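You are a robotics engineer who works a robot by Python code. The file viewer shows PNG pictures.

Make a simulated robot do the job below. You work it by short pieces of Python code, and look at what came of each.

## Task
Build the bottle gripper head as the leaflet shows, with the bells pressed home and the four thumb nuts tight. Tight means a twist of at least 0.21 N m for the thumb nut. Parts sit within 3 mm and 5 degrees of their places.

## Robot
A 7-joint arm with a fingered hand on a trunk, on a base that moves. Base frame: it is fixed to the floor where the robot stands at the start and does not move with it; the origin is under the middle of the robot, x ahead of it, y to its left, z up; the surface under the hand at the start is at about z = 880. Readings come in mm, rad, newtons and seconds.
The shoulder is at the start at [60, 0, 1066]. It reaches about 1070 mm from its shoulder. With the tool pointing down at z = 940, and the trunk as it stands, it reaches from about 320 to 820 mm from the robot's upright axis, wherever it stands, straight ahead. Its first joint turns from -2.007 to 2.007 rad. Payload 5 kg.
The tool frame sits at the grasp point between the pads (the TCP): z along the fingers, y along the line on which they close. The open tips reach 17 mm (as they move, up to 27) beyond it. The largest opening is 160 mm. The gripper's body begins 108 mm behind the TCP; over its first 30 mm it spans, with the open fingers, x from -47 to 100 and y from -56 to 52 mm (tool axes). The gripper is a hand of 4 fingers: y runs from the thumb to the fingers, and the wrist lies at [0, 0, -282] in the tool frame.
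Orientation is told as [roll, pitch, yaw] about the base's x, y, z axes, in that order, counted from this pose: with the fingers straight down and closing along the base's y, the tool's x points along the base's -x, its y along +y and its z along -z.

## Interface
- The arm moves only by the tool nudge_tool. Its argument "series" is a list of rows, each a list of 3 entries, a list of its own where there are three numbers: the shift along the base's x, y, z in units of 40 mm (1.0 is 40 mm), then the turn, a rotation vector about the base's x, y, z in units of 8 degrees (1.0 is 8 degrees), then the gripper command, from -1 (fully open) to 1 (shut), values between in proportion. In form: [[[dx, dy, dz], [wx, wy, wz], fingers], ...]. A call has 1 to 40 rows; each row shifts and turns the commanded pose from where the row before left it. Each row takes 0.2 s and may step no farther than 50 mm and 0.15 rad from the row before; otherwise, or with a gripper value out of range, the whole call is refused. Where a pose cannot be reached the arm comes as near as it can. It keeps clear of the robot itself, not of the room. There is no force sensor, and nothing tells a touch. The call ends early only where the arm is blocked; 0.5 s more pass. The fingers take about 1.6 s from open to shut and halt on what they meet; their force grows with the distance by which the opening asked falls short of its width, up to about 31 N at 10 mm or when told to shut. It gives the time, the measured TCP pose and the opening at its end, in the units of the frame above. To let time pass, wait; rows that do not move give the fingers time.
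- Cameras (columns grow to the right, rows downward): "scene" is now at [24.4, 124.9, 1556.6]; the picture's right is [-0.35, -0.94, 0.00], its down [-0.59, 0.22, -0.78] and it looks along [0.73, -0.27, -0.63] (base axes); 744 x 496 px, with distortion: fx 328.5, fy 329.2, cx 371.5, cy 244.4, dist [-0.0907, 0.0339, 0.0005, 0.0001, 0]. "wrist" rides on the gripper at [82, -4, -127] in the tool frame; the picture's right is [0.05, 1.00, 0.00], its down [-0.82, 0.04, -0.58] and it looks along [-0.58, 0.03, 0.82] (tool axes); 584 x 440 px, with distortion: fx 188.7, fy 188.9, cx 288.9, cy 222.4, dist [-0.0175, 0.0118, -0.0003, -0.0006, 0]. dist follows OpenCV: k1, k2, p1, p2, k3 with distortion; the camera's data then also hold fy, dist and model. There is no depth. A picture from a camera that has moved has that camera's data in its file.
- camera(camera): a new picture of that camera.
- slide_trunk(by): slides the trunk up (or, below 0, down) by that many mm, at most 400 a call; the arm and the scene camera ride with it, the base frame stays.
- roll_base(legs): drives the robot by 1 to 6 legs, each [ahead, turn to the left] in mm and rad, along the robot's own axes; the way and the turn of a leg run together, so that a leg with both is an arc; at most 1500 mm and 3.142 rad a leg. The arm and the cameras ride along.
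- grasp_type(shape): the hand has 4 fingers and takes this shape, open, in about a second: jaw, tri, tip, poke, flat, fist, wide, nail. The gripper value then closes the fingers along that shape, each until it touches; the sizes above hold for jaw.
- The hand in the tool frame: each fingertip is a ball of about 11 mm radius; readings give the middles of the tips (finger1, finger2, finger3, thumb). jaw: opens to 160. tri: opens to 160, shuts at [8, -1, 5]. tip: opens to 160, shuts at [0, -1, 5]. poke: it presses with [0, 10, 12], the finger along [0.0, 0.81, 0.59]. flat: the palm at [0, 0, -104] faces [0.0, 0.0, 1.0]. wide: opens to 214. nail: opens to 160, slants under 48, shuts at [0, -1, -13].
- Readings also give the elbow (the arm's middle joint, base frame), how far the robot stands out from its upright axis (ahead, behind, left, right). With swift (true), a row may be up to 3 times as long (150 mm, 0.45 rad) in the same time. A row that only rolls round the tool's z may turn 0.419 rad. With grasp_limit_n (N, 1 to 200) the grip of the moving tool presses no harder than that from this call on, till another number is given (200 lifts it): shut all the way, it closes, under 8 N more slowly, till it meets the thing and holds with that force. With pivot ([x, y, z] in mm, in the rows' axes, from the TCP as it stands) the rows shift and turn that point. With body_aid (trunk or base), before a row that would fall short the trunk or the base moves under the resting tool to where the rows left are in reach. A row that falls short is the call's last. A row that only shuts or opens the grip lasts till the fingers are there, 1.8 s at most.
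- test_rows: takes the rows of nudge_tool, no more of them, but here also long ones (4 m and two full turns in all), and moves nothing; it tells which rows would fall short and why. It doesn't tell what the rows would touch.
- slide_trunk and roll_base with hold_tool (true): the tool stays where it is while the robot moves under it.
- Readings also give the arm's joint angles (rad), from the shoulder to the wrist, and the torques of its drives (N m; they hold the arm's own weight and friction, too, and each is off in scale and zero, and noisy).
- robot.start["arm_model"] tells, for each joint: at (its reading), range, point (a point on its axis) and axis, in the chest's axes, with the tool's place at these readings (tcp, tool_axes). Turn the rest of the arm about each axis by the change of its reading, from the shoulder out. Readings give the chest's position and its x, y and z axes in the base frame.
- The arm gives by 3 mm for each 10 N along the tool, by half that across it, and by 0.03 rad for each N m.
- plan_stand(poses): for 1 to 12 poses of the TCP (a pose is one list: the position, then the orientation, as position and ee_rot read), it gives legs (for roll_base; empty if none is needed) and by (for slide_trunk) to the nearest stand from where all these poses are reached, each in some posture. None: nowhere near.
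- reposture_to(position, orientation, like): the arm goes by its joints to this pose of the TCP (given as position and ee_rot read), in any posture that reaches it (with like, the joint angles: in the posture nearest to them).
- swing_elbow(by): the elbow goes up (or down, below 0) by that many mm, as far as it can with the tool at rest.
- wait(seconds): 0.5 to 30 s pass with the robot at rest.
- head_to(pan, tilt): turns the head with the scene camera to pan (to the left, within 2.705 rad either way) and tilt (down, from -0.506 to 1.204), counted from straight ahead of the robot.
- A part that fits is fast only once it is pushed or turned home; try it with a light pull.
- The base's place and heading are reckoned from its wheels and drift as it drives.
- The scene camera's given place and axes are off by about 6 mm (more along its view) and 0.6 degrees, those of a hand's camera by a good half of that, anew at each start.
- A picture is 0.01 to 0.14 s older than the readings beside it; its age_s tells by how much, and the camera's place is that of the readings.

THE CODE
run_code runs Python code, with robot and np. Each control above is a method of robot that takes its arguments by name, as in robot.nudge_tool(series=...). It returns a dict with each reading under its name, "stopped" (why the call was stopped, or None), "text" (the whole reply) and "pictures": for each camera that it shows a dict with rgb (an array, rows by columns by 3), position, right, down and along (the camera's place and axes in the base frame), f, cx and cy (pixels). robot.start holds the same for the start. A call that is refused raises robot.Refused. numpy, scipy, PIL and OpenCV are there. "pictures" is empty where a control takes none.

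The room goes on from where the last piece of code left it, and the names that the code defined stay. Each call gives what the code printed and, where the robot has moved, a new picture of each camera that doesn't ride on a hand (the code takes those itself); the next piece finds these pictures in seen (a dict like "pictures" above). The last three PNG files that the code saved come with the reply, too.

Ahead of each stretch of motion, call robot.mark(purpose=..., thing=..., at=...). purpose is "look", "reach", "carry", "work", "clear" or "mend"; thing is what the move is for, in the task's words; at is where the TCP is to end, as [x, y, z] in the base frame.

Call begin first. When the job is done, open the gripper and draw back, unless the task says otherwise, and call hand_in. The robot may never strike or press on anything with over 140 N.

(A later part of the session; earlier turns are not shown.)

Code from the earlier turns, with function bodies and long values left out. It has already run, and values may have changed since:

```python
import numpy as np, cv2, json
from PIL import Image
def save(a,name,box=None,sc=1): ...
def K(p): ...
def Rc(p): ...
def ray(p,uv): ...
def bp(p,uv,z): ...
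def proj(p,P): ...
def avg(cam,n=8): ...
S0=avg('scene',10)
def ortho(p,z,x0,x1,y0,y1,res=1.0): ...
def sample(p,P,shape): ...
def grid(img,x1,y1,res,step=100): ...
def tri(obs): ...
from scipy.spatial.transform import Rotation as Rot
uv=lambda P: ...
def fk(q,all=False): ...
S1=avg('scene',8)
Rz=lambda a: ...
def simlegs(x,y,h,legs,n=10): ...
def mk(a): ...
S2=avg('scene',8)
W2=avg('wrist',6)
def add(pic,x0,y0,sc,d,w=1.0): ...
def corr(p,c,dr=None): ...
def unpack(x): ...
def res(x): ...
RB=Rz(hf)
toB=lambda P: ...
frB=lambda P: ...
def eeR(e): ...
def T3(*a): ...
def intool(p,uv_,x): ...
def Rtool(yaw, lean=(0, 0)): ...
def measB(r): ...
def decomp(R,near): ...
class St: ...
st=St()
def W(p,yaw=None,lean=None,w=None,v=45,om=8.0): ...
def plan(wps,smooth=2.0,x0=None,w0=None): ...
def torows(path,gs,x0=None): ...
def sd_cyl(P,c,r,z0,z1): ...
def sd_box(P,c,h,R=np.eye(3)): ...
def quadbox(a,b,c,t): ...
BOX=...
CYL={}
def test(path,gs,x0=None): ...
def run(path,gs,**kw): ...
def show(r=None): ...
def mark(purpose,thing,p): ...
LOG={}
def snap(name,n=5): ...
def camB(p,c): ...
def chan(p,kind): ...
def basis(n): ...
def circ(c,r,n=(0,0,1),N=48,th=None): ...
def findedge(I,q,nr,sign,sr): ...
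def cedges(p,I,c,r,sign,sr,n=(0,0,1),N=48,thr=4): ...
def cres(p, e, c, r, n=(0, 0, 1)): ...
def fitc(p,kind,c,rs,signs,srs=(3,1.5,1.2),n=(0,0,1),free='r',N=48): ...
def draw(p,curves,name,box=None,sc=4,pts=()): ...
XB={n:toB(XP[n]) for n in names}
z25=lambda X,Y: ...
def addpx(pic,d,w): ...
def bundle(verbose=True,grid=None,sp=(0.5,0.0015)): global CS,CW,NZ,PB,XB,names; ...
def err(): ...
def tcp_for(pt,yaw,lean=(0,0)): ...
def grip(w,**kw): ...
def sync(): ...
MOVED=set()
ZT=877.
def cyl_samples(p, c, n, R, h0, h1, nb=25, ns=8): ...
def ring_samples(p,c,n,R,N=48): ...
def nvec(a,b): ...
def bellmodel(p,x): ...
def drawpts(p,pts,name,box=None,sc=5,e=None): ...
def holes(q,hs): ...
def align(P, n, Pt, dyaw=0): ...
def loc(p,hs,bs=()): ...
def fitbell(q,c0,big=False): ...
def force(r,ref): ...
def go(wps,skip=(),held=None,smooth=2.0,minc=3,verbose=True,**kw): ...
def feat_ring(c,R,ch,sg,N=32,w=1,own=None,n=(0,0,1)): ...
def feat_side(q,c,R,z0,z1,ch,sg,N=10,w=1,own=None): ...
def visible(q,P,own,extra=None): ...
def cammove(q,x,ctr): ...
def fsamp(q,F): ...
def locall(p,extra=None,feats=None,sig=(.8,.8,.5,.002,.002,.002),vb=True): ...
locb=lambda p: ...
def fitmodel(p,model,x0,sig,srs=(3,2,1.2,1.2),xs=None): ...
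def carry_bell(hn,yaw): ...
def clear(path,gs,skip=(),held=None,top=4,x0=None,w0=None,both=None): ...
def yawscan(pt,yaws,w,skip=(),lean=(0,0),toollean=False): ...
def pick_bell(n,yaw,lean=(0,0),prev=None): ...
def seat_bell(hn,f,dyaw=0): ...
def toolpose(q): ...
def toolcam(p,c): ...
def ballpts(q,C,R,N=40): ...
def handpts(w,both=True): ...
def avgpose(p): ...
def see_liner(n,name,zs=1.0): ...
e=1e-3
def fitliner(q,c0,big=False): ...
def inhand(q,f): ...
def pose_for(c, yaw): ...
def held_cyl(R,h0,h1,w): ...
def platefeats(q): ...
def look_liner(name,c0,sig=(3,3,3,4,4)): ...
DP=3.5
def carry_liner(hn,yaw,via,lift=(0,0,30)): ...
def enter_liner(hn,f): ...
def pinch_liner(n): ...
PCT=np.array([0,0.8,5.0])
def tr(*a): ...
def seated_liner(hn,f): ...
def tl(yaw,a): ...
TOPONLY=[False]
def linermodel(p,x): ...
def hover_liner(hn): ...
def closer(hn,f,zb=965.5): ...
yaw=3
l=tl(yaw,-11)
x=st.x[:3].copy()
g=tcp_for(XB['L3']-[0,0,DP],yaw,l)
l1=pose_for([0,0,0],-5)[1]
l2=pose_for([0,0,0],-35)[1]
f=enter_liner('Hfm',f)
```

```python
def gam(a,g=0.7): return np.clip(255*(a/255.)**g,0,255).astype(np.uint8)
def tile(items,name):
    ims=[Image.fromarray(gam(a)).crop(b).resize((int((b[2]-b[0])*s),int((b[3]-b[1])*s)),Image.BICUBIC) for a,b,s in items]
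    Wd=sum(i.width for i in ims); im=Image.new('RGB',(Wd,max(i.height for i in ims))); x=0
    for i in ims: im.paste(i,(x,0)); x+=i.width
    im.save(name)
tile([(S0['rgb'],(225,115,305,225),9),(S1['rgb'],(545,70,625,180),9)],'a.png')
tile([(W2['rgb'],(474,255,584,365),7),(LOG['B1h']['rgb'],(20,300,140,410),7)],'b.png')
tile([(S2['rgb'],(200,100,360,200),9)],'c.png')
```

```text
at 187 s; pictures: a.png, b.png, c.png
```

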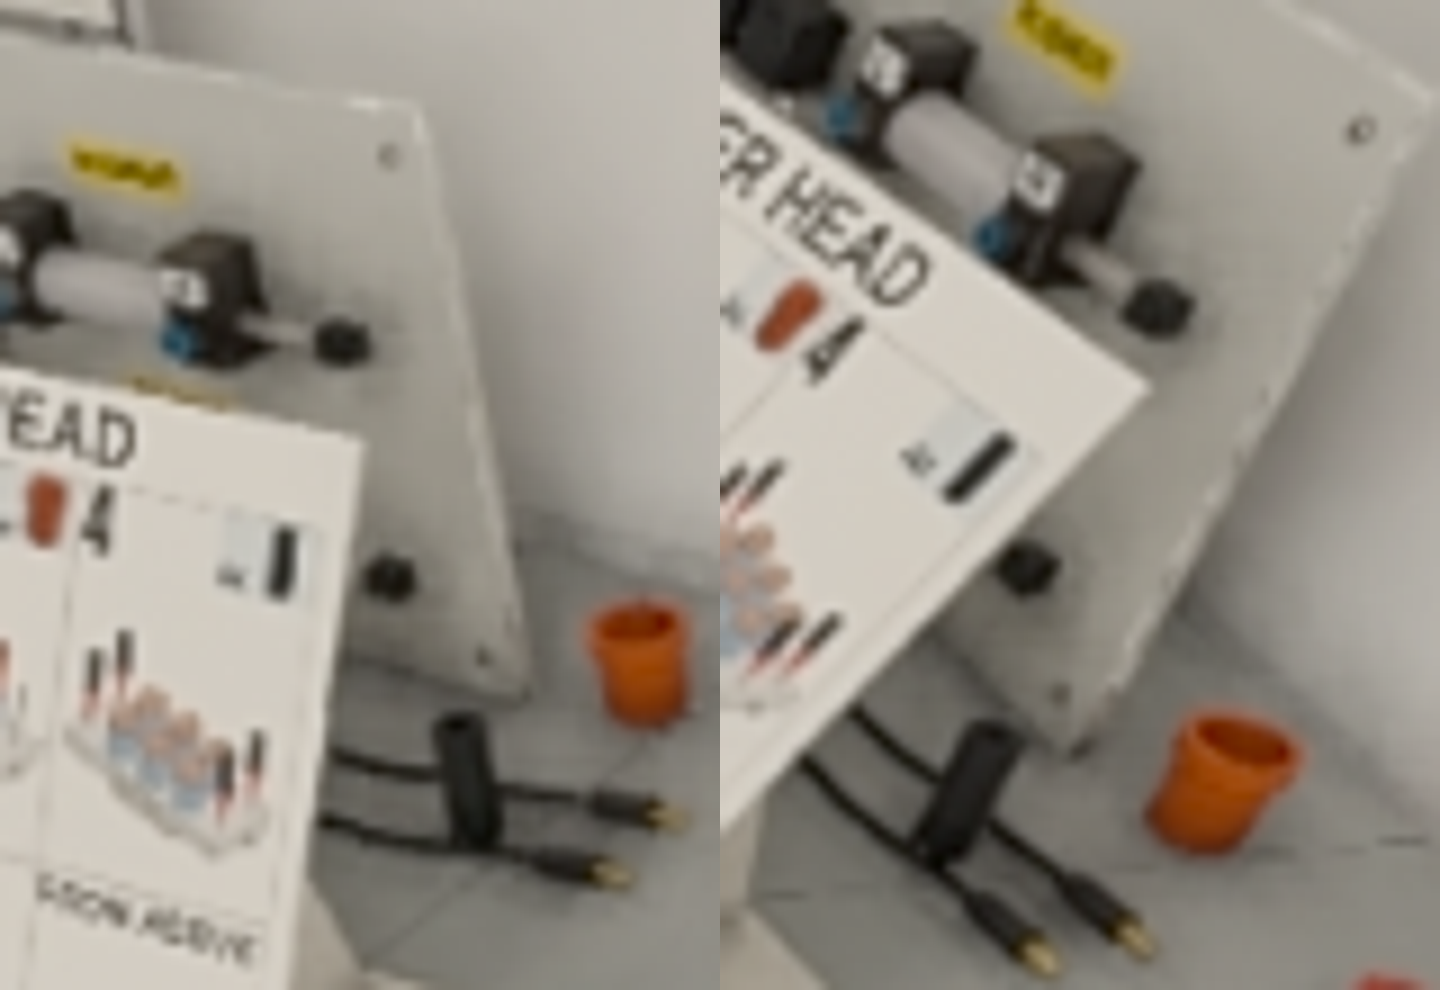

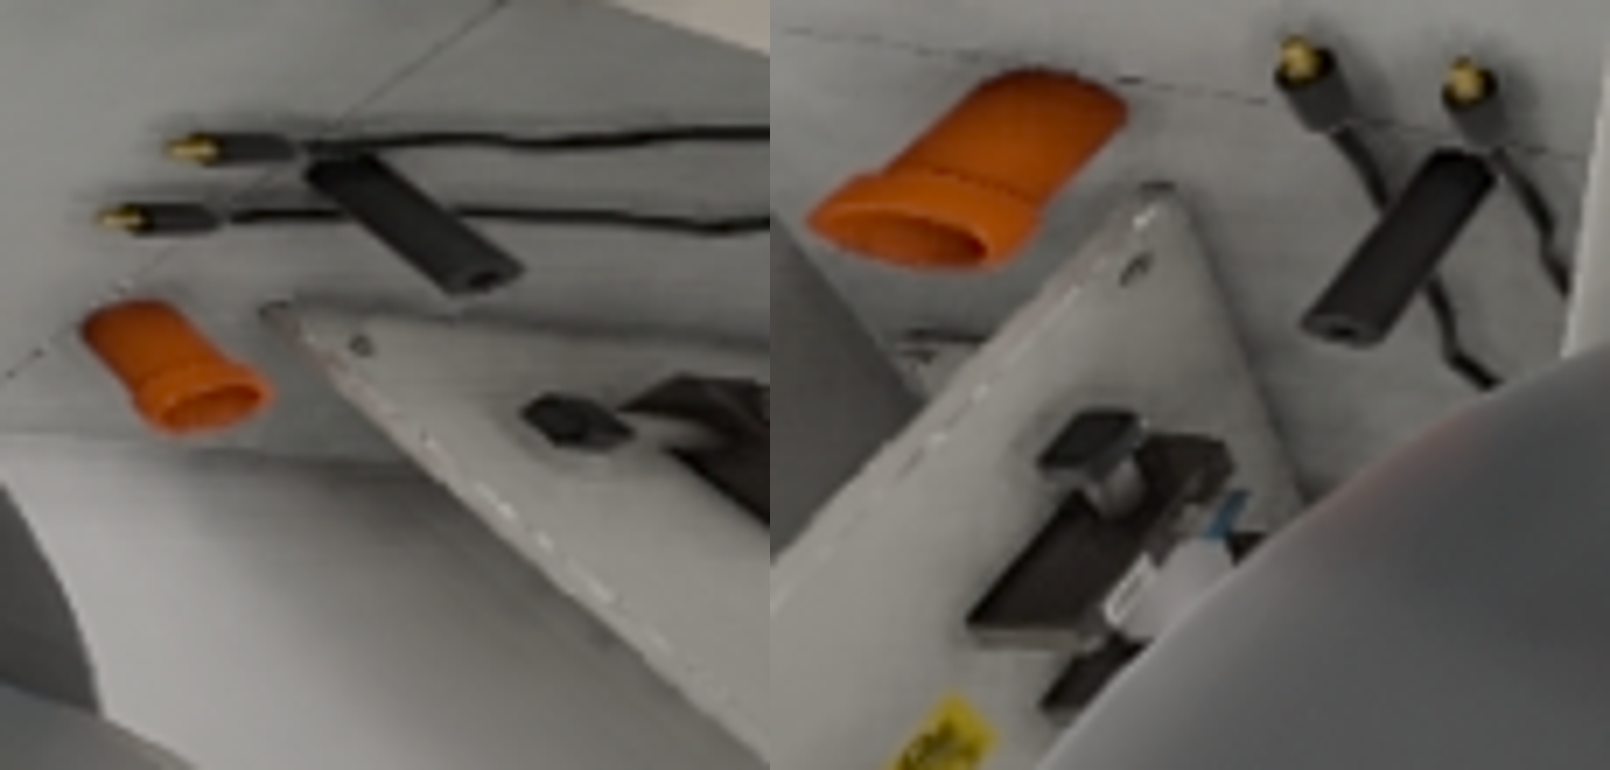

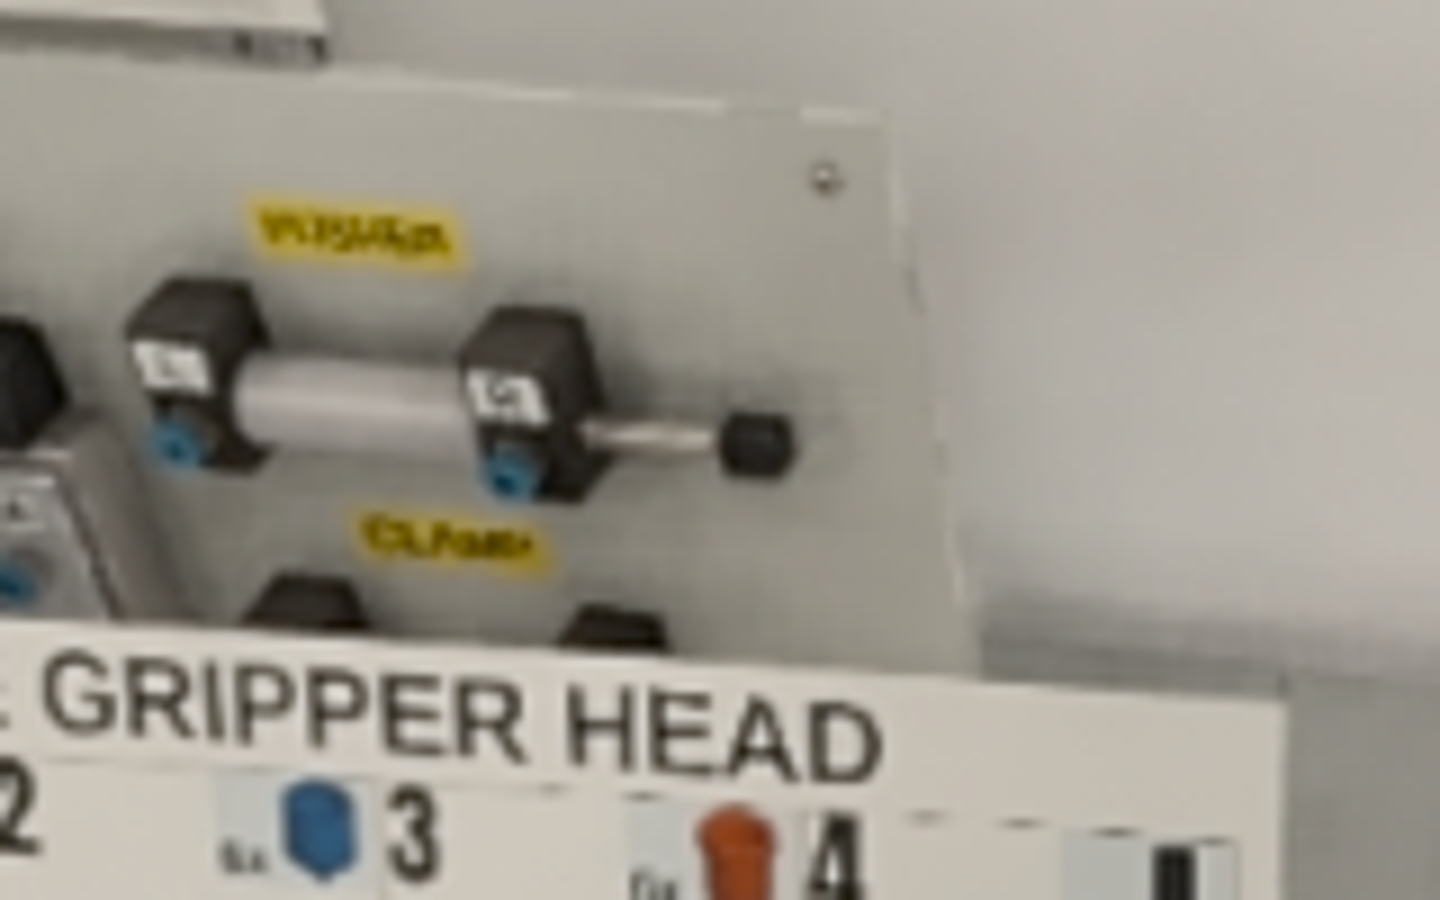

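```python
a0=lambda X,Y:(225+X/9-.45,115+Y/9-.45); w2=lambda X,Y:(474+X/7-.43,255+Y/7-.43); b1=lambda X,Y:(20+(X-770)/7-.43,300+Y/7-.43); s2=lambda X,Y:(200+X/9-.45,100+Y/9-.45)
qa=avgpose(LOG['L2p']); qb=avgpose(LOG['L2o'])
print('low knob',tr((PB['S0'],a0(390,578)),(PB['W2'],w2(578,424)),(PB['B1h'],b1(1092,447)),(qa,(230/4,60+985/4))))
print('high knob',tr((PB['S0'],a0(342,342)),(PB['S2'],s2(757,445))))
print('low screw',tr((PB['S0'],a0(485,657)),(PB['W2'],w2(360,346)),(PB['B1h'],b1(1136,270))))
print('corner',tr((PB['S0'],a0(527,695)),(PB['W2'],w2(275,308)),(PB['B1h'],b1(1158,188))))
print('top corner',tr((PB['S0'],a0(420,103)),(PB['S2'],s2(886,120))))
print('fitting',tr((PB['S0'],a0(178,345)),(PB['S2'],s2(511,480))))
print('S1 top',tr((PB['S0'],a0(459,725)),(PB['W2'],w2(483,278)),(PB['B1h'],b1(1345,328))))
print('plugs',tr((PB['S0'],a0(683,813)),(PB['W2'],w2(100,217))),tr((PB['S0'],a0(628,875)),(PB['W2'],w2(168,148))))
print('cable',bp(PB['W2'],[w2(300,148),w2(550,138),w2(330,215),w2(560,212)],880))
```

```text
low knob (array([765.2, 980.5, 937.9]), [[0.3, 0.4], [0.4, -0.2], [0.1, -0.3], [-3.0, 1.7]])
high knob (array([ 762.8,  979.1, 1050.5]), [[-0.1, 0.3], [0.1, -0.4]])
low screw (array([781.2, 949.9, 899.1]), [[0.1, 0.1], [0.6, -0.1], [-0.5, -0.1]])
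corner (array([787.3, 935.7, 879.5]), [[-0.0, 0.1], [0.1, 0.2], [0.1, -0.1]])
top corner (array([ 777.1,  926.3, 1152.4]), [[-0.2, 0.8], [0.2, -1.2]])
fitting (array([ 738.2, 1048.6, 1047.3]), [[-0.1, 0.2], [0.1, -0.2]])
S1 top (array([691.3, 885.5, 928.3]), [[0.0, 0.2], [0.6, 0.0], [-0.6, 0.1]])
plugs (array([734.2, 811.6, 879.7]), [[-0.1, 0.5], [0.2, 0.6]]) (array([687. , 805.2, 879.6]), [[-0.1, 0.3], [0.1, 0.4]])
cable [[679.25 854.61 880.  ]
 [662.2  942.07 880.  ]
 [718.82 901.59 880.  ]
 [705.41 988.   880.  ]]
at 187 s; pictures: none, as the robot has not moved
```

```python
BOX['panel']=(np.array([787,1300,1015.]),np.array([8,371,139.]),np.eye(3)); BOX['panelparts']=(np.array([758,1300,995.]),np.array([24,270,85.]),np.eye(3))
BOX['knob1']=(np.array([765,1005,938.]),np.array([12,37,12.]),np.eye(3)); BOX['knob2']=(np.array([763,1005,1050.]),np.array([12,37,12.]),np.eye(3))
BOX['cable1']=quadbox((687.,800,877),(655.,990,877),(687.,800,887),6); BOX['cable2']=quadbox((734.,805,877),(705.,990,877),(734.,805,887),6)
BOX['cable3']=(np.array([735,470,881.]),np.array([38,165,5.]),np.eye(3))
BOX['leaflet']=quadbox((402.,755,878),(554.,763,1141),(378.,1180,878),3)
CYL['S1'][0]=np.array([690.5,884.5])
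SH=np.array([99,453.6,1066.])
def reachd(pt,yaw,l):
    R=Rtool(yaw,l); w=tcp_for(pt,yaw,l)-282*R[:,2]; return np.linalg.norm(w-SH),w
for a in(-16,-19,-22):
    print(a,yawscan(XB['L1']-[0,0,DP],range(44,64,3),60,skip=('L1',),lean=(a,0),toollean=True),[round(reachd(XB['L1']-[0,0,DP],y,tl(y,a))[0]) for y in(44,53,62)])
print(reachd(XB['L1']-[0,0,DP],53,tl(53,-17)))
```

```text
-16 44:-11knob1 47:-6knob1 50:-4knob1 53:-1knob1 56:3S1 59:-1S1 62:-5S1 [759, 763, 769]
-19 44:-10knob1 47:-7knob1 50:-5knob1 53:-1knob1 56:1S1 59:-3S1 62:-6S1 [745, 750, 757]
-22 44:-10knob1 47:-8knob1 50:-5knob1 53:-1knob1 56:0S1 59:-4S1 62:-8S1 [731, 736, 745]
(np.float64(758.8441274717217), array([ 755.84,  813.5 , 1187.96]))
at 187 s; pictures: none, as the robot has not moved
```

```python
out=[]
sub={k:BOX[k] for k in('panel','knob1','knob2','panelparts','cable1','cable2','wall','bench','leaflet')}
def minclear(x,w,both=True,cyl=('S1','N1')):
    H=handpts(w,both); P=H[:,:3]@Rtool(x[3],x[4:]).T+x[:3]
    d={k:(sd_box(P,*v)-H[:,3]).min() for k,v in sub.items()}; d.update({k:(sd_cyl(P,*CYL[k])-H[:,3]).min() for k in cyl}); return sorted((round(v,1),k) for k,v in d.items())
for y in range(48,70,2):
    for a in range(-26,-12,2):
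        for b in(0,-3,-5,-7):
            l=(Rz(np.radians(y))@[a,b,0])[:2]; pt=XB['L1']-[0,0,4.5]; d,w=reachd(pt,y,l)
            if d<774: out.append((minclear(np.r_[tcp_for(pt,y,l),y,l],58)[:3],y,a,b,round(d)))
for b in(0,-3,-5,-7):
    for o in sorted([o for o in out if o[3]==b],key=lambda o:-o[0][0][0])[:2]: print(o)
```

```text
([(np.float64(3.3), 'panel'), (np.float64(3.5), 'S1'), (np.float64(3.9), 'knob1')], 56, -14, 0, 774)
([(np.float64(2.4), 'S1'), (np.float64(3.8), 'knob1'), (np.float64(4.6), 'panel')], 56, -16, 0, 765)
([(np.float64(2.6), 'S1'), (np.float64(3.9), 'knob1'), (np.float64(4.4), 'panel')], 56, -18, -3, 763)
([(np.float64(2.6), 'panel'), (np.float64(3.5), 'knob1'), (np.float64(3.9), 'S1')], 56, -16, -3, 772)
([(np.float64(3.4), 'panel'), (np.float64(4.0), 'S1'), (np.float64(4.4), 'knob1')], 56, -18, -5, 768)
([(np.float64(2.8), 'S1'), (np.float64(4.9), 'knob1'), (np.float64(5.4), 'panel')], 56, -20, -5, 759)
([(np.float64(3.5), 'knob1'), (np.float64(3.8), 'S1'), (np.float64(7.4), 'panel')], 54, -24, -7, 744)
([(np.float64(3.3), 'S1'), (np.float64(4.8), 'panel'), (np.float64(5.4), 'knob1')], 56, -20, -7, 764)
at 187 s; pictures: none, as the robot has not moved
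```

```python
mark("clear","liner",st.x[:3]+[0,0,70])
p0=measB(st.r)[0]; r=robot.slide_trunk(by=70); st.r=r; st.x[2]+=70; show(); print(r['stopped'],r['trunk travel left (down, up)'])
SH[2]=r['chest position'][2]
def armpts(qj,r=None):
    r=r or st.r; p,Rt,pts,axs=fk(np.array(qj),True); Cx=np.array(r['chest axes']).T; f=lambda P: toB(P@Cx.T+r['chest position'])
    return f(pts),f(p[None])[0],RB.T@Cx@Rt,toB(axs@Cx.T)
def simarm(path):
    qj=np.array(st.r['joint angles']); out=[]
    for x in path:
        for it in range(6):
            pts,p,Rt,axs=armpts(qj); J=np.vstack([np.cross(axs,p-pts).T/300,axs.T]); d=np.r_[(x[:3]-p)/300,Rot.from_matrix(Rtool(x[3],x[4:])@Rt.T).as_rotvec()]
            qj=qj+J.T@np.linalg.solve(J@J.T+1e-4*np.eye(6),d)
        out.append(qj.copy())
    return np.array(out)
def armclear(qj):
    pts=armpts(qj)[0]; P=np.vstack([np.linspace(pts[1],pts[3],10),np.linspace(pts[3],pts[4],5),np.linspace(pts[4],pts[5],10)])
    return {k:round(float(sd_box(P,*BOX[k]).min())) for k in('leaflet','wallbox','panel')}
yaw=56; l=(Rz(np.radians(yaw))@[-18,-5,0])[:2]; print(l,reachd(XB['L1'],yaw,l))
x=st.x[:3].copy(); g=tcp_for(XB['L1']-[0,0,4.5],yaw,l)
wps=[W([700,600,1035],20,l*.7,58),W([765,780,1020],yaw,l),W(g+[-8,-8,75],v=30),W(g+[-2,-3,45],v=18)]
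pa,ga=plan(wps); print(clear(pa,ga)); Q=simarm(list(pa)+[np.r_[g,yaw,l]]); print([armclear(q_)['leaflet'] for q_ in Q],Q[-1]); print(test(pa,ga))
```

```text
t 188.7 meas [ 459.86  365.53 1043.1 ] -44.84 [-8.08  7.48] err [-0.17 -1.35 -2.21] w 58.1 tips [0.5, 38.9, 5.9] [-0.3, -40.9, 4.1] 
   q [0.489, -0.143, 0.257, 2.354, -0.332, 0.894, -1.136] tq [-0.36, -9.16, -1.39, -8.38, -0.27, -0.11, -0.03] chest 1135.1
None [-745.0, 245.0]
[ -5.92 -17.72] (np.float64(760.4816256092303), array([ 777.23,  793.37, 1188.81]))
[('panel', (13.2, 20, [-30.0, 69.0, -72.0])), ('knob2', (22.9, 19, [-30.0, 96.0, -40.0])), ('L1', (29.3, 20, [0.0, -42.0, 4.0])), ('wall', (30.4, 20, [0.0, -66.0, -51.0]))]
[417, 402, 383, 365, 348, 335, 323, 315, 309, 300, 285, 268, 255, 243, 231, 218, 204, 187, 173, 165, 162, 140] [-0.23  1.2   0.55  0.71 -0.66  1.26 -2.34]
every row is in reach
fingertips at the last pose, as now bent (base frame): [[1135.0, 116.0, 976.0], [1183.0, 39.0, 958.0], [1192.0, 123.0, 993.0], [1195.0, -40.0, 953.0]]
at 189 s; pictures: scene
```

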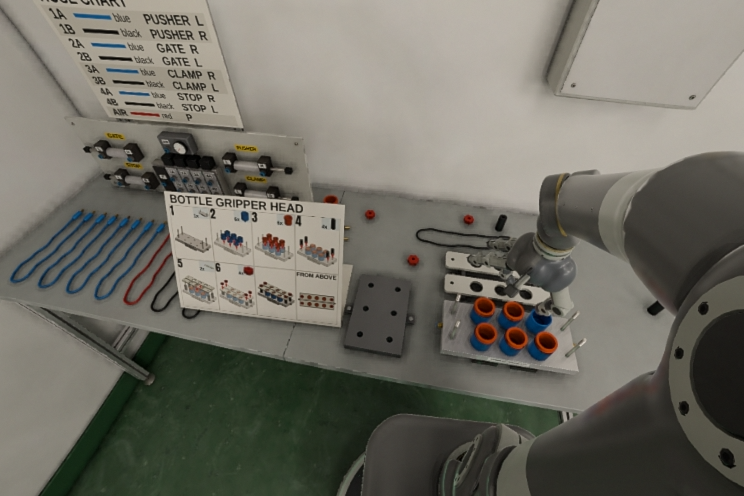

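```python
mark("reach","liner",g); run(pa,ga); show(); print(armclear(st.r['joint angles']))
f=see_liner('L1','L1p',1.0); save(gam(LOG['L1p']['rgb']),'b.png',(250,60,584,330),4.4)
```

```text
t 193.3 meas [802.9  873.99 960.5 ] 56.15 [ -5.89 -17.74] err [-0.96 -2.06 -1.67] w 58.3 tips [0.5, 38.9, 5.9] [-0.3, -40.9, 4.1] 
   q [-0.225, 1.131, 0.534, 0.723, -0.649, 1.314, -2.358] tq [-0.04, -31.89, 6.41, -8.12, 0.65, -0.15, 0.07] chest 1135.2
{'leaflet': 162, 'wallbox': 389, 'panel': 157}
  liner [804.61 880.51 917.37] was [805.7 881.  917. ] [17.4  22.66  9.5  18.61 39.84] 0.1 [45, 37, 35]
at 193 s; pictures: scene, a.png, b.png
```

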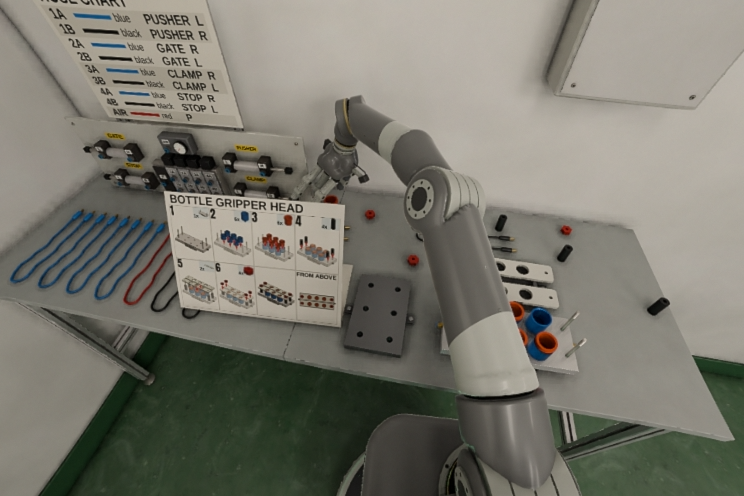

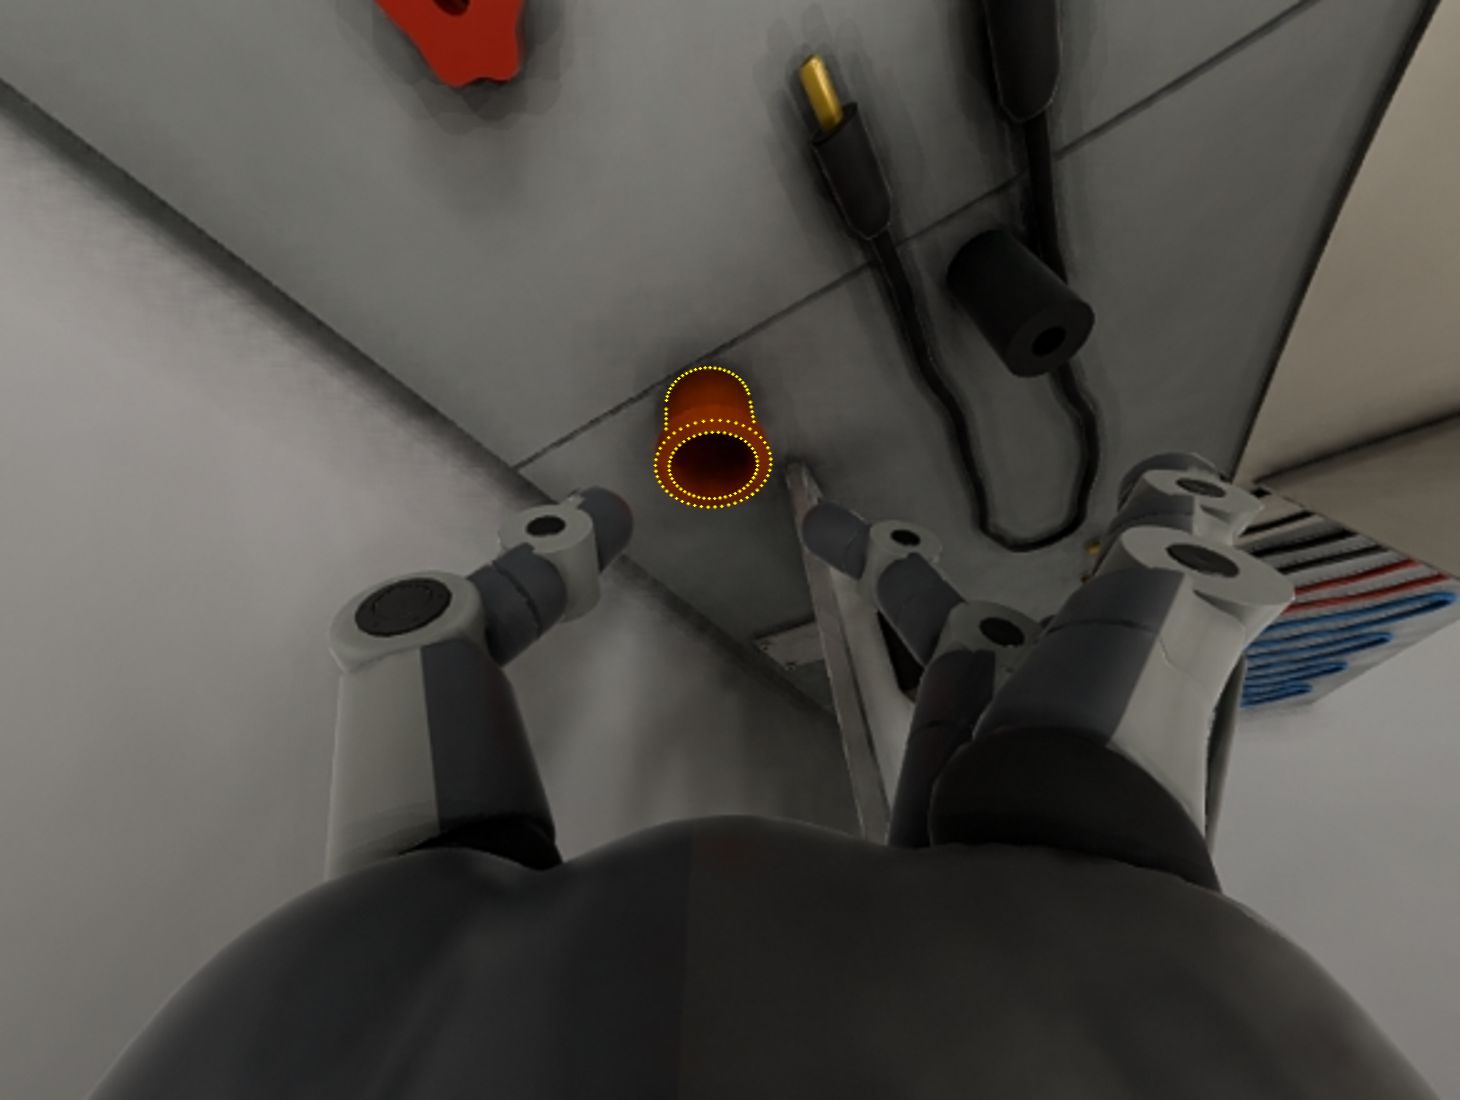

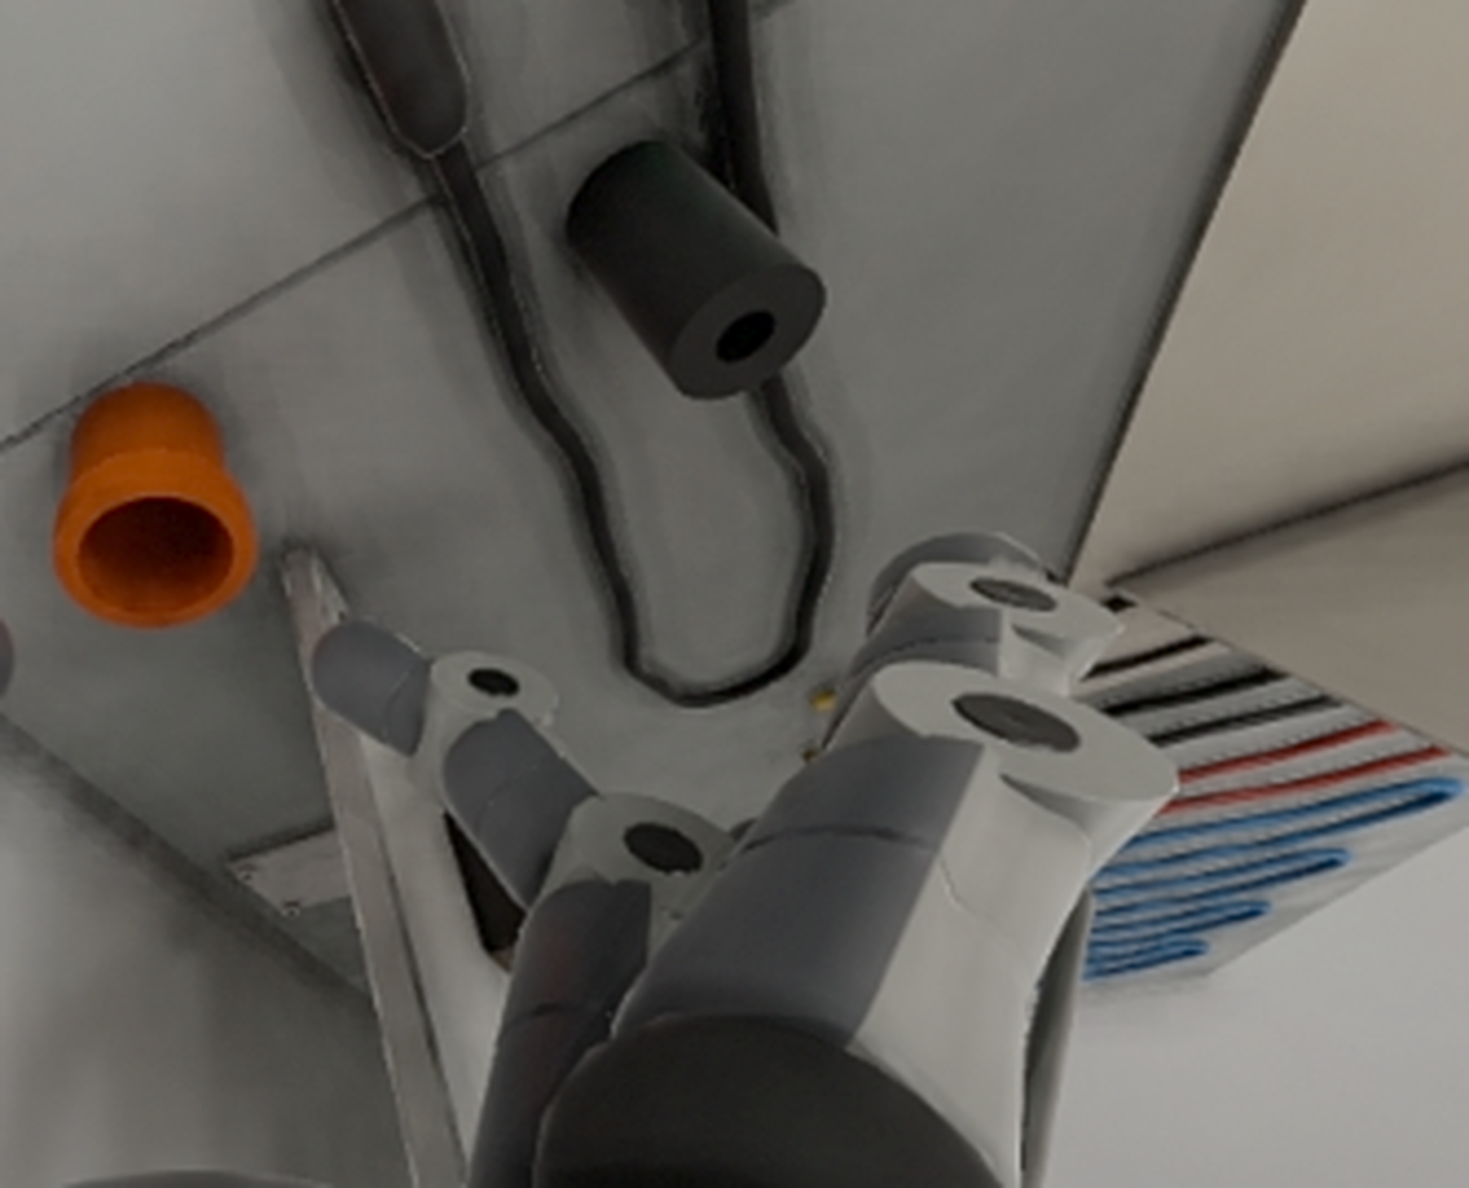

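```python
def chan(p,kind):
    a=p['rgb'].astype(float)
    if kind=='log': return 60*np.log(a.mean(2)+4)
    return {'blue':a[...,2]-a[...,0],'gray':a.mean(2),'red':a[...,0]-a[...,2],'R':a[...,0],'B':a[...,2],'rg':a[...,0]-a[...,1]}[kind]
def spmodel(p,x):
    c=x[:3]; n=nvec(x[3],x[4]); Ri,Ro,H=x[5:8]
    return [ring_samples(p,c,n,Ri,20)+('log',1,1),ring_samples(p,c,n,Ro,36)+('log',0,.7),cyl_samples(p,c,n,Ro,2,H,nb=15,ns=10)+('log',1,1)]
q=avgpose(LOG['L1p']); c0=bp(q,z25(1048,341),927)
f=fitmodel(q,spmodel,np.r_[c0,0,0,4.5,11,50],[3,3,.5,e,e,1,2,3],srs=(4,3,2,1.2)); print(f['x'],f['rms'],f['n']); drawpts(q,f['pts'],'a.png',(360,70,460,170),9)
CYL['S1']=[f['x'][:2].copy(),f['x'][6],ZT,927.]
print('panel corner',bp(q,(250+300/4.4,60+552/4.4),878), 'edge', bp(q,z25(515,467),ZT),bp(q,z25(2,85),ZT))
pt=XB['L1']-[0,0,4.5]
for y in(53,55,57):
    l=(Rz(np.radians(y))@[-18,-5,0])[:2]; x=np.r_[tcp_for(pt,y,l),y,l]; print(y,minclear(x,58,False)[:3],minclear(x,45,True)[:3])
```

```text
[689.97 886.21 927.02  -0.    -0.     4.46  11.72  51.75] 0.12496728227889535 [20, 32, 32]
panel corner [785.51 935.03 878.  ] edge [902.36 858.42 877.  ] [902.29 708.05 877.  ]
53 [(np.float64(8.3), 'panel'), (np.float64(9.9), 'S1'), (np.float64(14.8), 'knob1')] [(np.float64(0.6), 'knob1'), (np.float64(1.7), 'panel'), (np.float64(5.7), 'S1')]
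55 [(np.float64(7.4), 'S1'), (np.float64(10.1), 'panel'), (np.float64(18.0), 'knob1')] [(np.float64(2.2), 'S1'), (np.float64(3.6), 'panel'), (np.float64(3.8), 'knob1')]
57 [(np.float64(5.0), 'S1'), (np.float64(11.9), 'panel'), (np.float64(19.9), 'bench')] [(np.float64(-1.3), 'S1'), (np.float64(5.5), 'panel'), (np.float64(7.1), 'knob1')]
at 193 s; pictures: a.png
```

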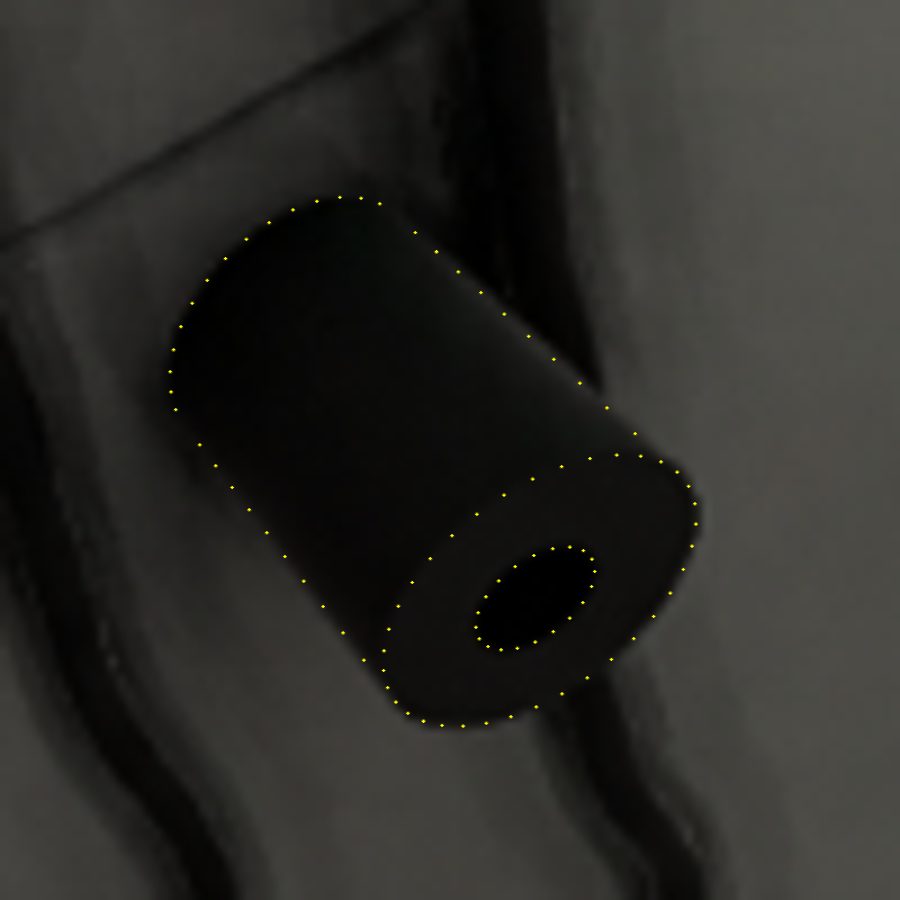

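```python
for n in('S2','S3','S4'): CYL[n][1]=12
yaw=54.5; l=(Rz(np.radians(yaw))@[-18,-5,0])[:2]
g=tcp_for(XB['L1']-[0,0,4.2],yaw,l)-err()*[.7,.7,.8]
go([W(g+[0,0,20],yaw,l,v=14),W(g+[0,0,6],v=10),W(g,v=5)],skip=('L1',),smooth=1); show()
f=see_liner('L1','L1o',.7); pm,Rm=measB(st.r); d=XB['L1']-[0,0,4.2]-(toolpose(avgpose(LOG['L1o']))[0]+Rm@PCT); print('  off',d)
assert np.linalg.norm(d)<3
grip(34,grasp_limit_n=10); show(); print(st.r['fingertips']); MOVED.add('L1'); del CYL['L1']
p=snap('L1c',2); q=avgpose(p); f=fitliner(q,XB['L1']+[0,0,1],True); drawpts(q,f['pts'],'b.png',None,2.5); inhand(q,f)
```

```text
rows 6 [('panel', (8.1, 2, [-30.0, 61.0, -81.0])), ('S1', (10.2, 5, [30.0, 110.0, -27.0])), ('knob1', (16.8, 5, [-30.0, 110.0, -27.0]))]
t 194.7 meas [805.49 881.11 918.3 ] 54.7 [ -6.32 -17.46] err [ 0.1   1.11 -0.87] w 58.3 tips [0.5, 38.9, 5.9] [-0.3, -40.9, 4.1] 
   q [-0.234, 1.183, 0.525, 0.73, -0.639, 1.236, -2.306] tq [0.38, -31.58, 6.22, -8.13, 0.54, -0.12, 0.07] chest 1135.2
  liner [805.2  882.46 918.5 ] was [804.61 880.51 917.37] [17.49 22.67  9.5  18.62 40.14] 0.1 [42, 37, 35]
  off [ 0.06 -0.07  1.47]
t 196.4 meas [805.5  880.97 918.1 ] 54.7 [ -6.32 -17.46] err [ 0.1   0.97 -1.07] w 40.3 tips [0.2, 30.4, 6.1] [0.6, -32.5, 2.9] 
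   q [-0.234, 1.183, 0.525, 0.73, -0.637, 1.234, -2.306] tq [-0.16, -32.35, 6.18, -8.29, 0.41, -0.03, -0.02] chest 1135.2
[[30.0, 111.0, -3.6], [0.2, 30.4, 6.1], [-29.8, 108.6, -1.9], [0.6, -32.5, 2.9]]
  liner [804.65 882.38 919.27  -1.2    0.47] bottom [805.49 882.05 879.28] 0.1 [45, 36, 35]
  in hand [-1.71  1.78 -1.28] [-0.3   0.11 -0.95]
at 196 s; pictures: scene, a.png, b.png
```

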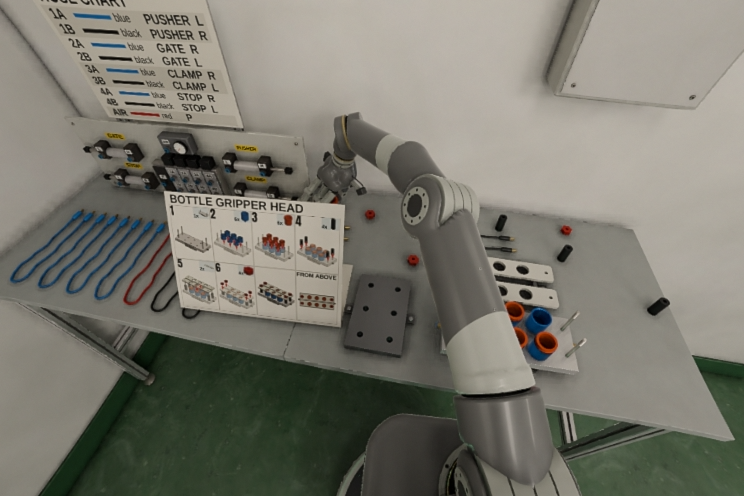

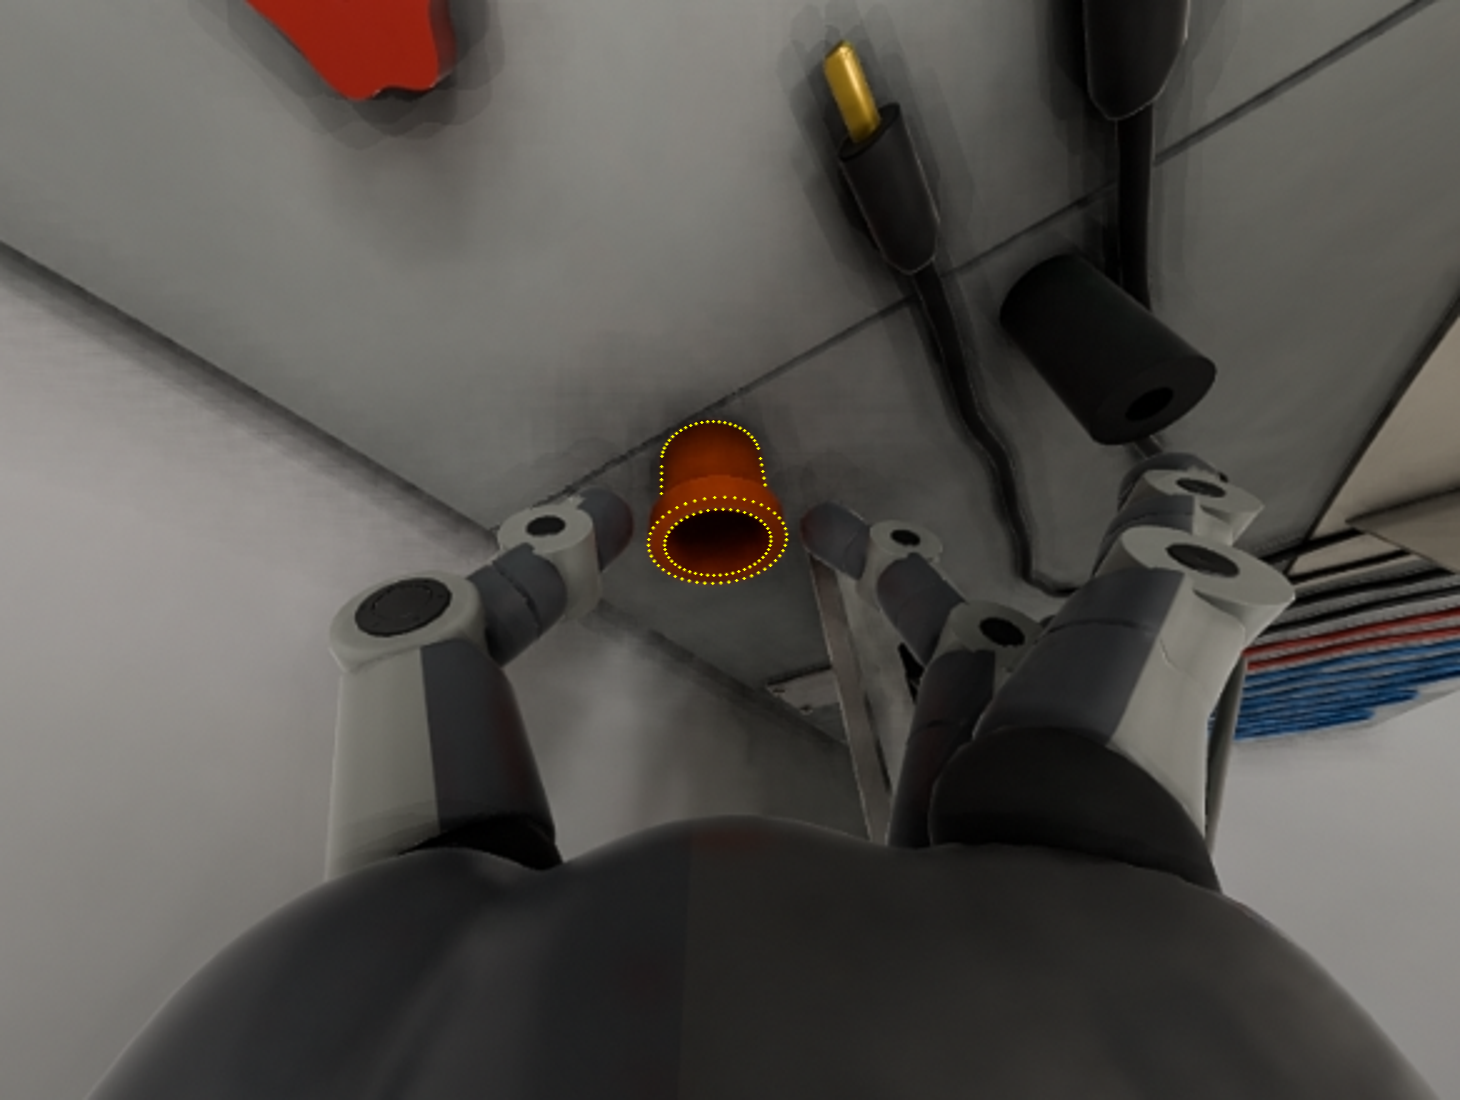

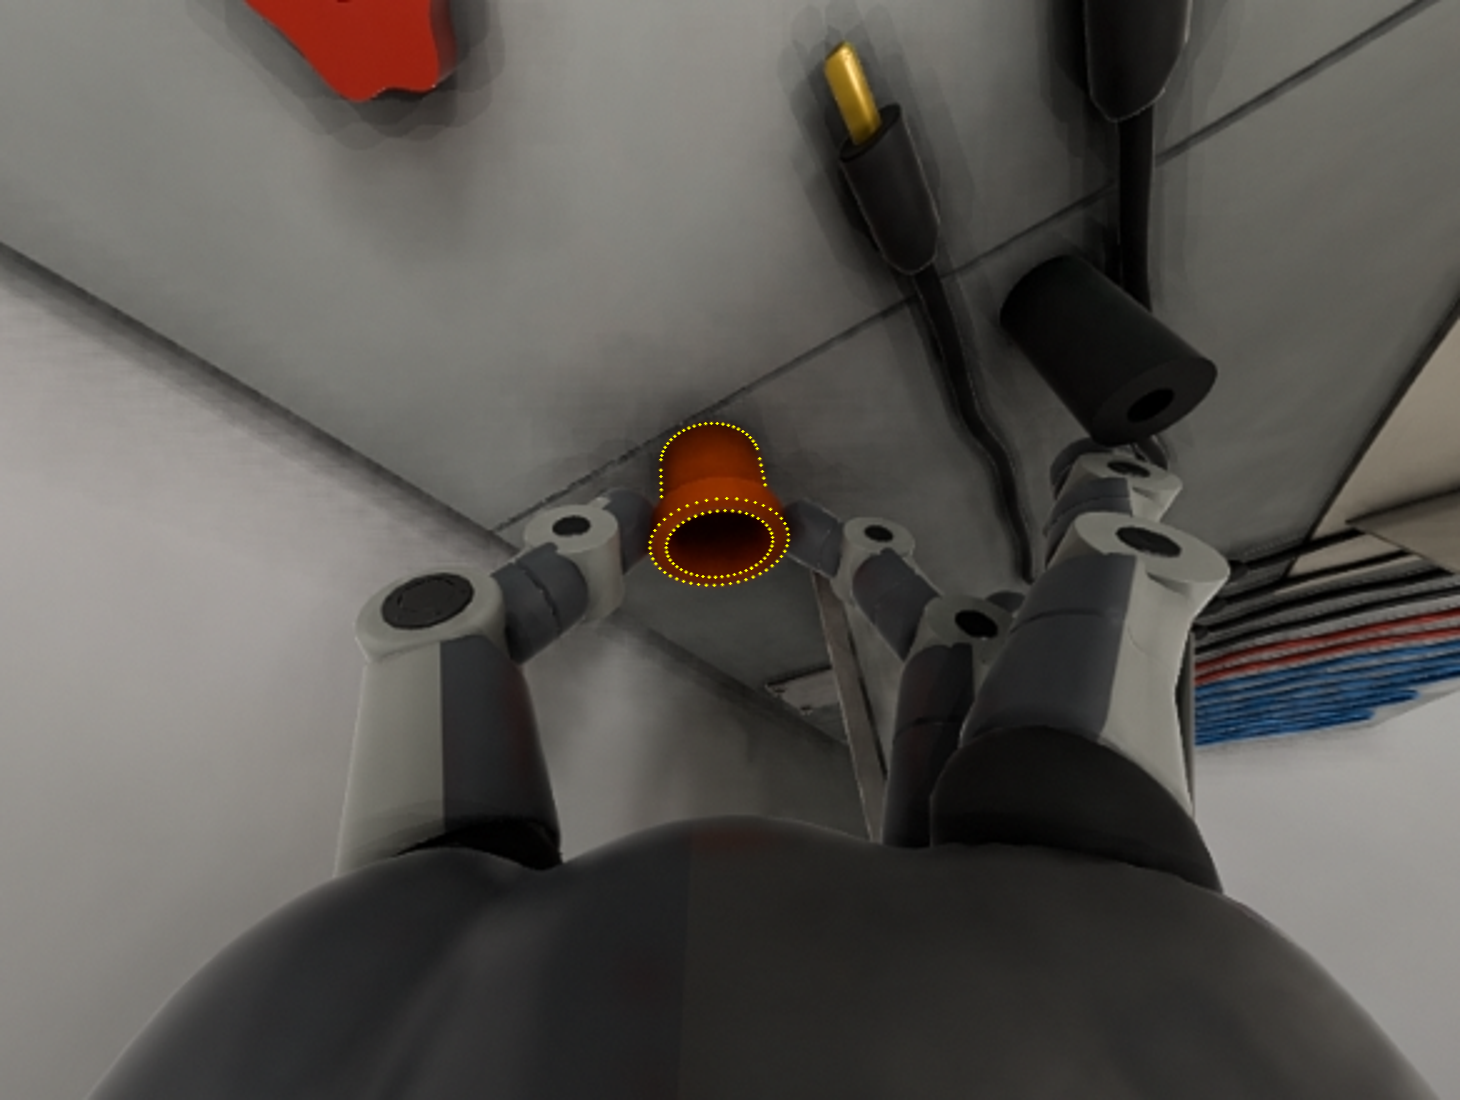

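```python
OFF=np.array([2.,1.3,1.5])
for y in(-52,-48,-45,-42,-38):
    g,l=pose_for(np.r_[XB['Hfr'][:2],973],y); x=np.r_[g,y,l]; print(y,clear([x],[56],skip=('iHfr',),x0=x,w0=56,top=2,both=True),round(np.linalg.norm(g-282*Rtool(y,l)[:,2]-SH)))
def carry_liner(hn,yaw,via,lift=(0,0,30),minc=3):
    g,l=pose_for(np.r_[XB[hn][:2],962+40+8],yaw); g=g+OFF; x=st.x[:3].copy(); print(g,l)
    mark("carry","liner",g-[0,0,40])
    go([W(x+lift,v=20)]+via+[W([g[0]+4,g[1],1040],yaw,l,v=38),W(g+[0,0,12],v=18),W(g,v=8)],held=held_cyl(19,0,40,45),skip=('bench',),minc=minc)
    show(); return hover_liner(hn)
x=st.x[:3].copy()
f=carry_liner('Hfr',-46,[W(x+[-8,-10,70],v=30),W([760,780,1015],50,pose_for([0,0,0],50)[1]),W([680,560,1035],10,pose_for([0,0,0],10)[1]),W([530,350,1050],-30,pose_for([0,0,0],-30)[1])],lift=(0,0,40),minc=1)
```

```text
-52 [('lHnr', (1.5, 0, [0.0, -45.0, -8.0])), ('iHnr', (4.1, 0, [0.0, -43.0, -2.0]))] 314
-48 [('lHnr', (4.7, 0, [0.0, -45.0, -8.0])), ('iHnr', (7.0, 0, [0.0, -43.0, -2.0]))] 313
-45 [('Tnr', (4.9, 0, [0.0, -66.0, -51.0])), ('lHnr', (7.1, 0, [0.0, -47.0, -14.0]))] 313
-42 [('Tnr', (2.5, 0, [0.0, -66.0, -51.0])), ('lHfm', (4.9, 0, [30.0, 87.0, -10.0]))] 313
-38 [('Tnr', (0.3, 0, [0.0, -66.0, -51.0])), ('lHfm', (2.4, 0, [30.0, 87.0, -10.0]))] 314
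[ 456.14  303.39 1009.57] [-16.79   8.29]
rows 24 [('knob1', (1.4, 0, [-30.0, 94.0, 5.0])), ('panel', (2.0, 1, [-30.0, 64.0, -53.0])), ('S1', (5.6, 0, [30.0, 103.0, -14.0]))]
t 201.7 meas [ 454.44  301.03 1007.7 ] -46.0 [-16.75   8.32] err [-1.7  -2.36 -1.87] w 40.1 tips [0.2, 29.1, 5.3] [0.6, -32.5, 2.9] 
   q [0.644, -0.127, 0.192, 2.484, -0.127, 0.532, -1.307] tq [-0.76, -9.53, -0.52, -7.58, -0.14, -0.43, 0.02] chest 1135.2
  loc [ 0.22 -0.35 -0.13] [ 0.32  0.01 -0.53] sd [0.19 0.15 0.24] 0.86 [8, 12, 12, 19, 15, 15, 16, 13, 5, 10, 5]
  liner [ 457.63  302.08 1008.95    0.71    0.74] bottom [457.13 301.57 968.96] 0.1 [48, 42, 35]
  in hand [-1.97  1.86 -1.55] [-0.3   0.12 -0.95]
  target [456.13 302.32] et [-0.65 -1.46 -2.88]
at 202 s; pictures: scene, a.png
```

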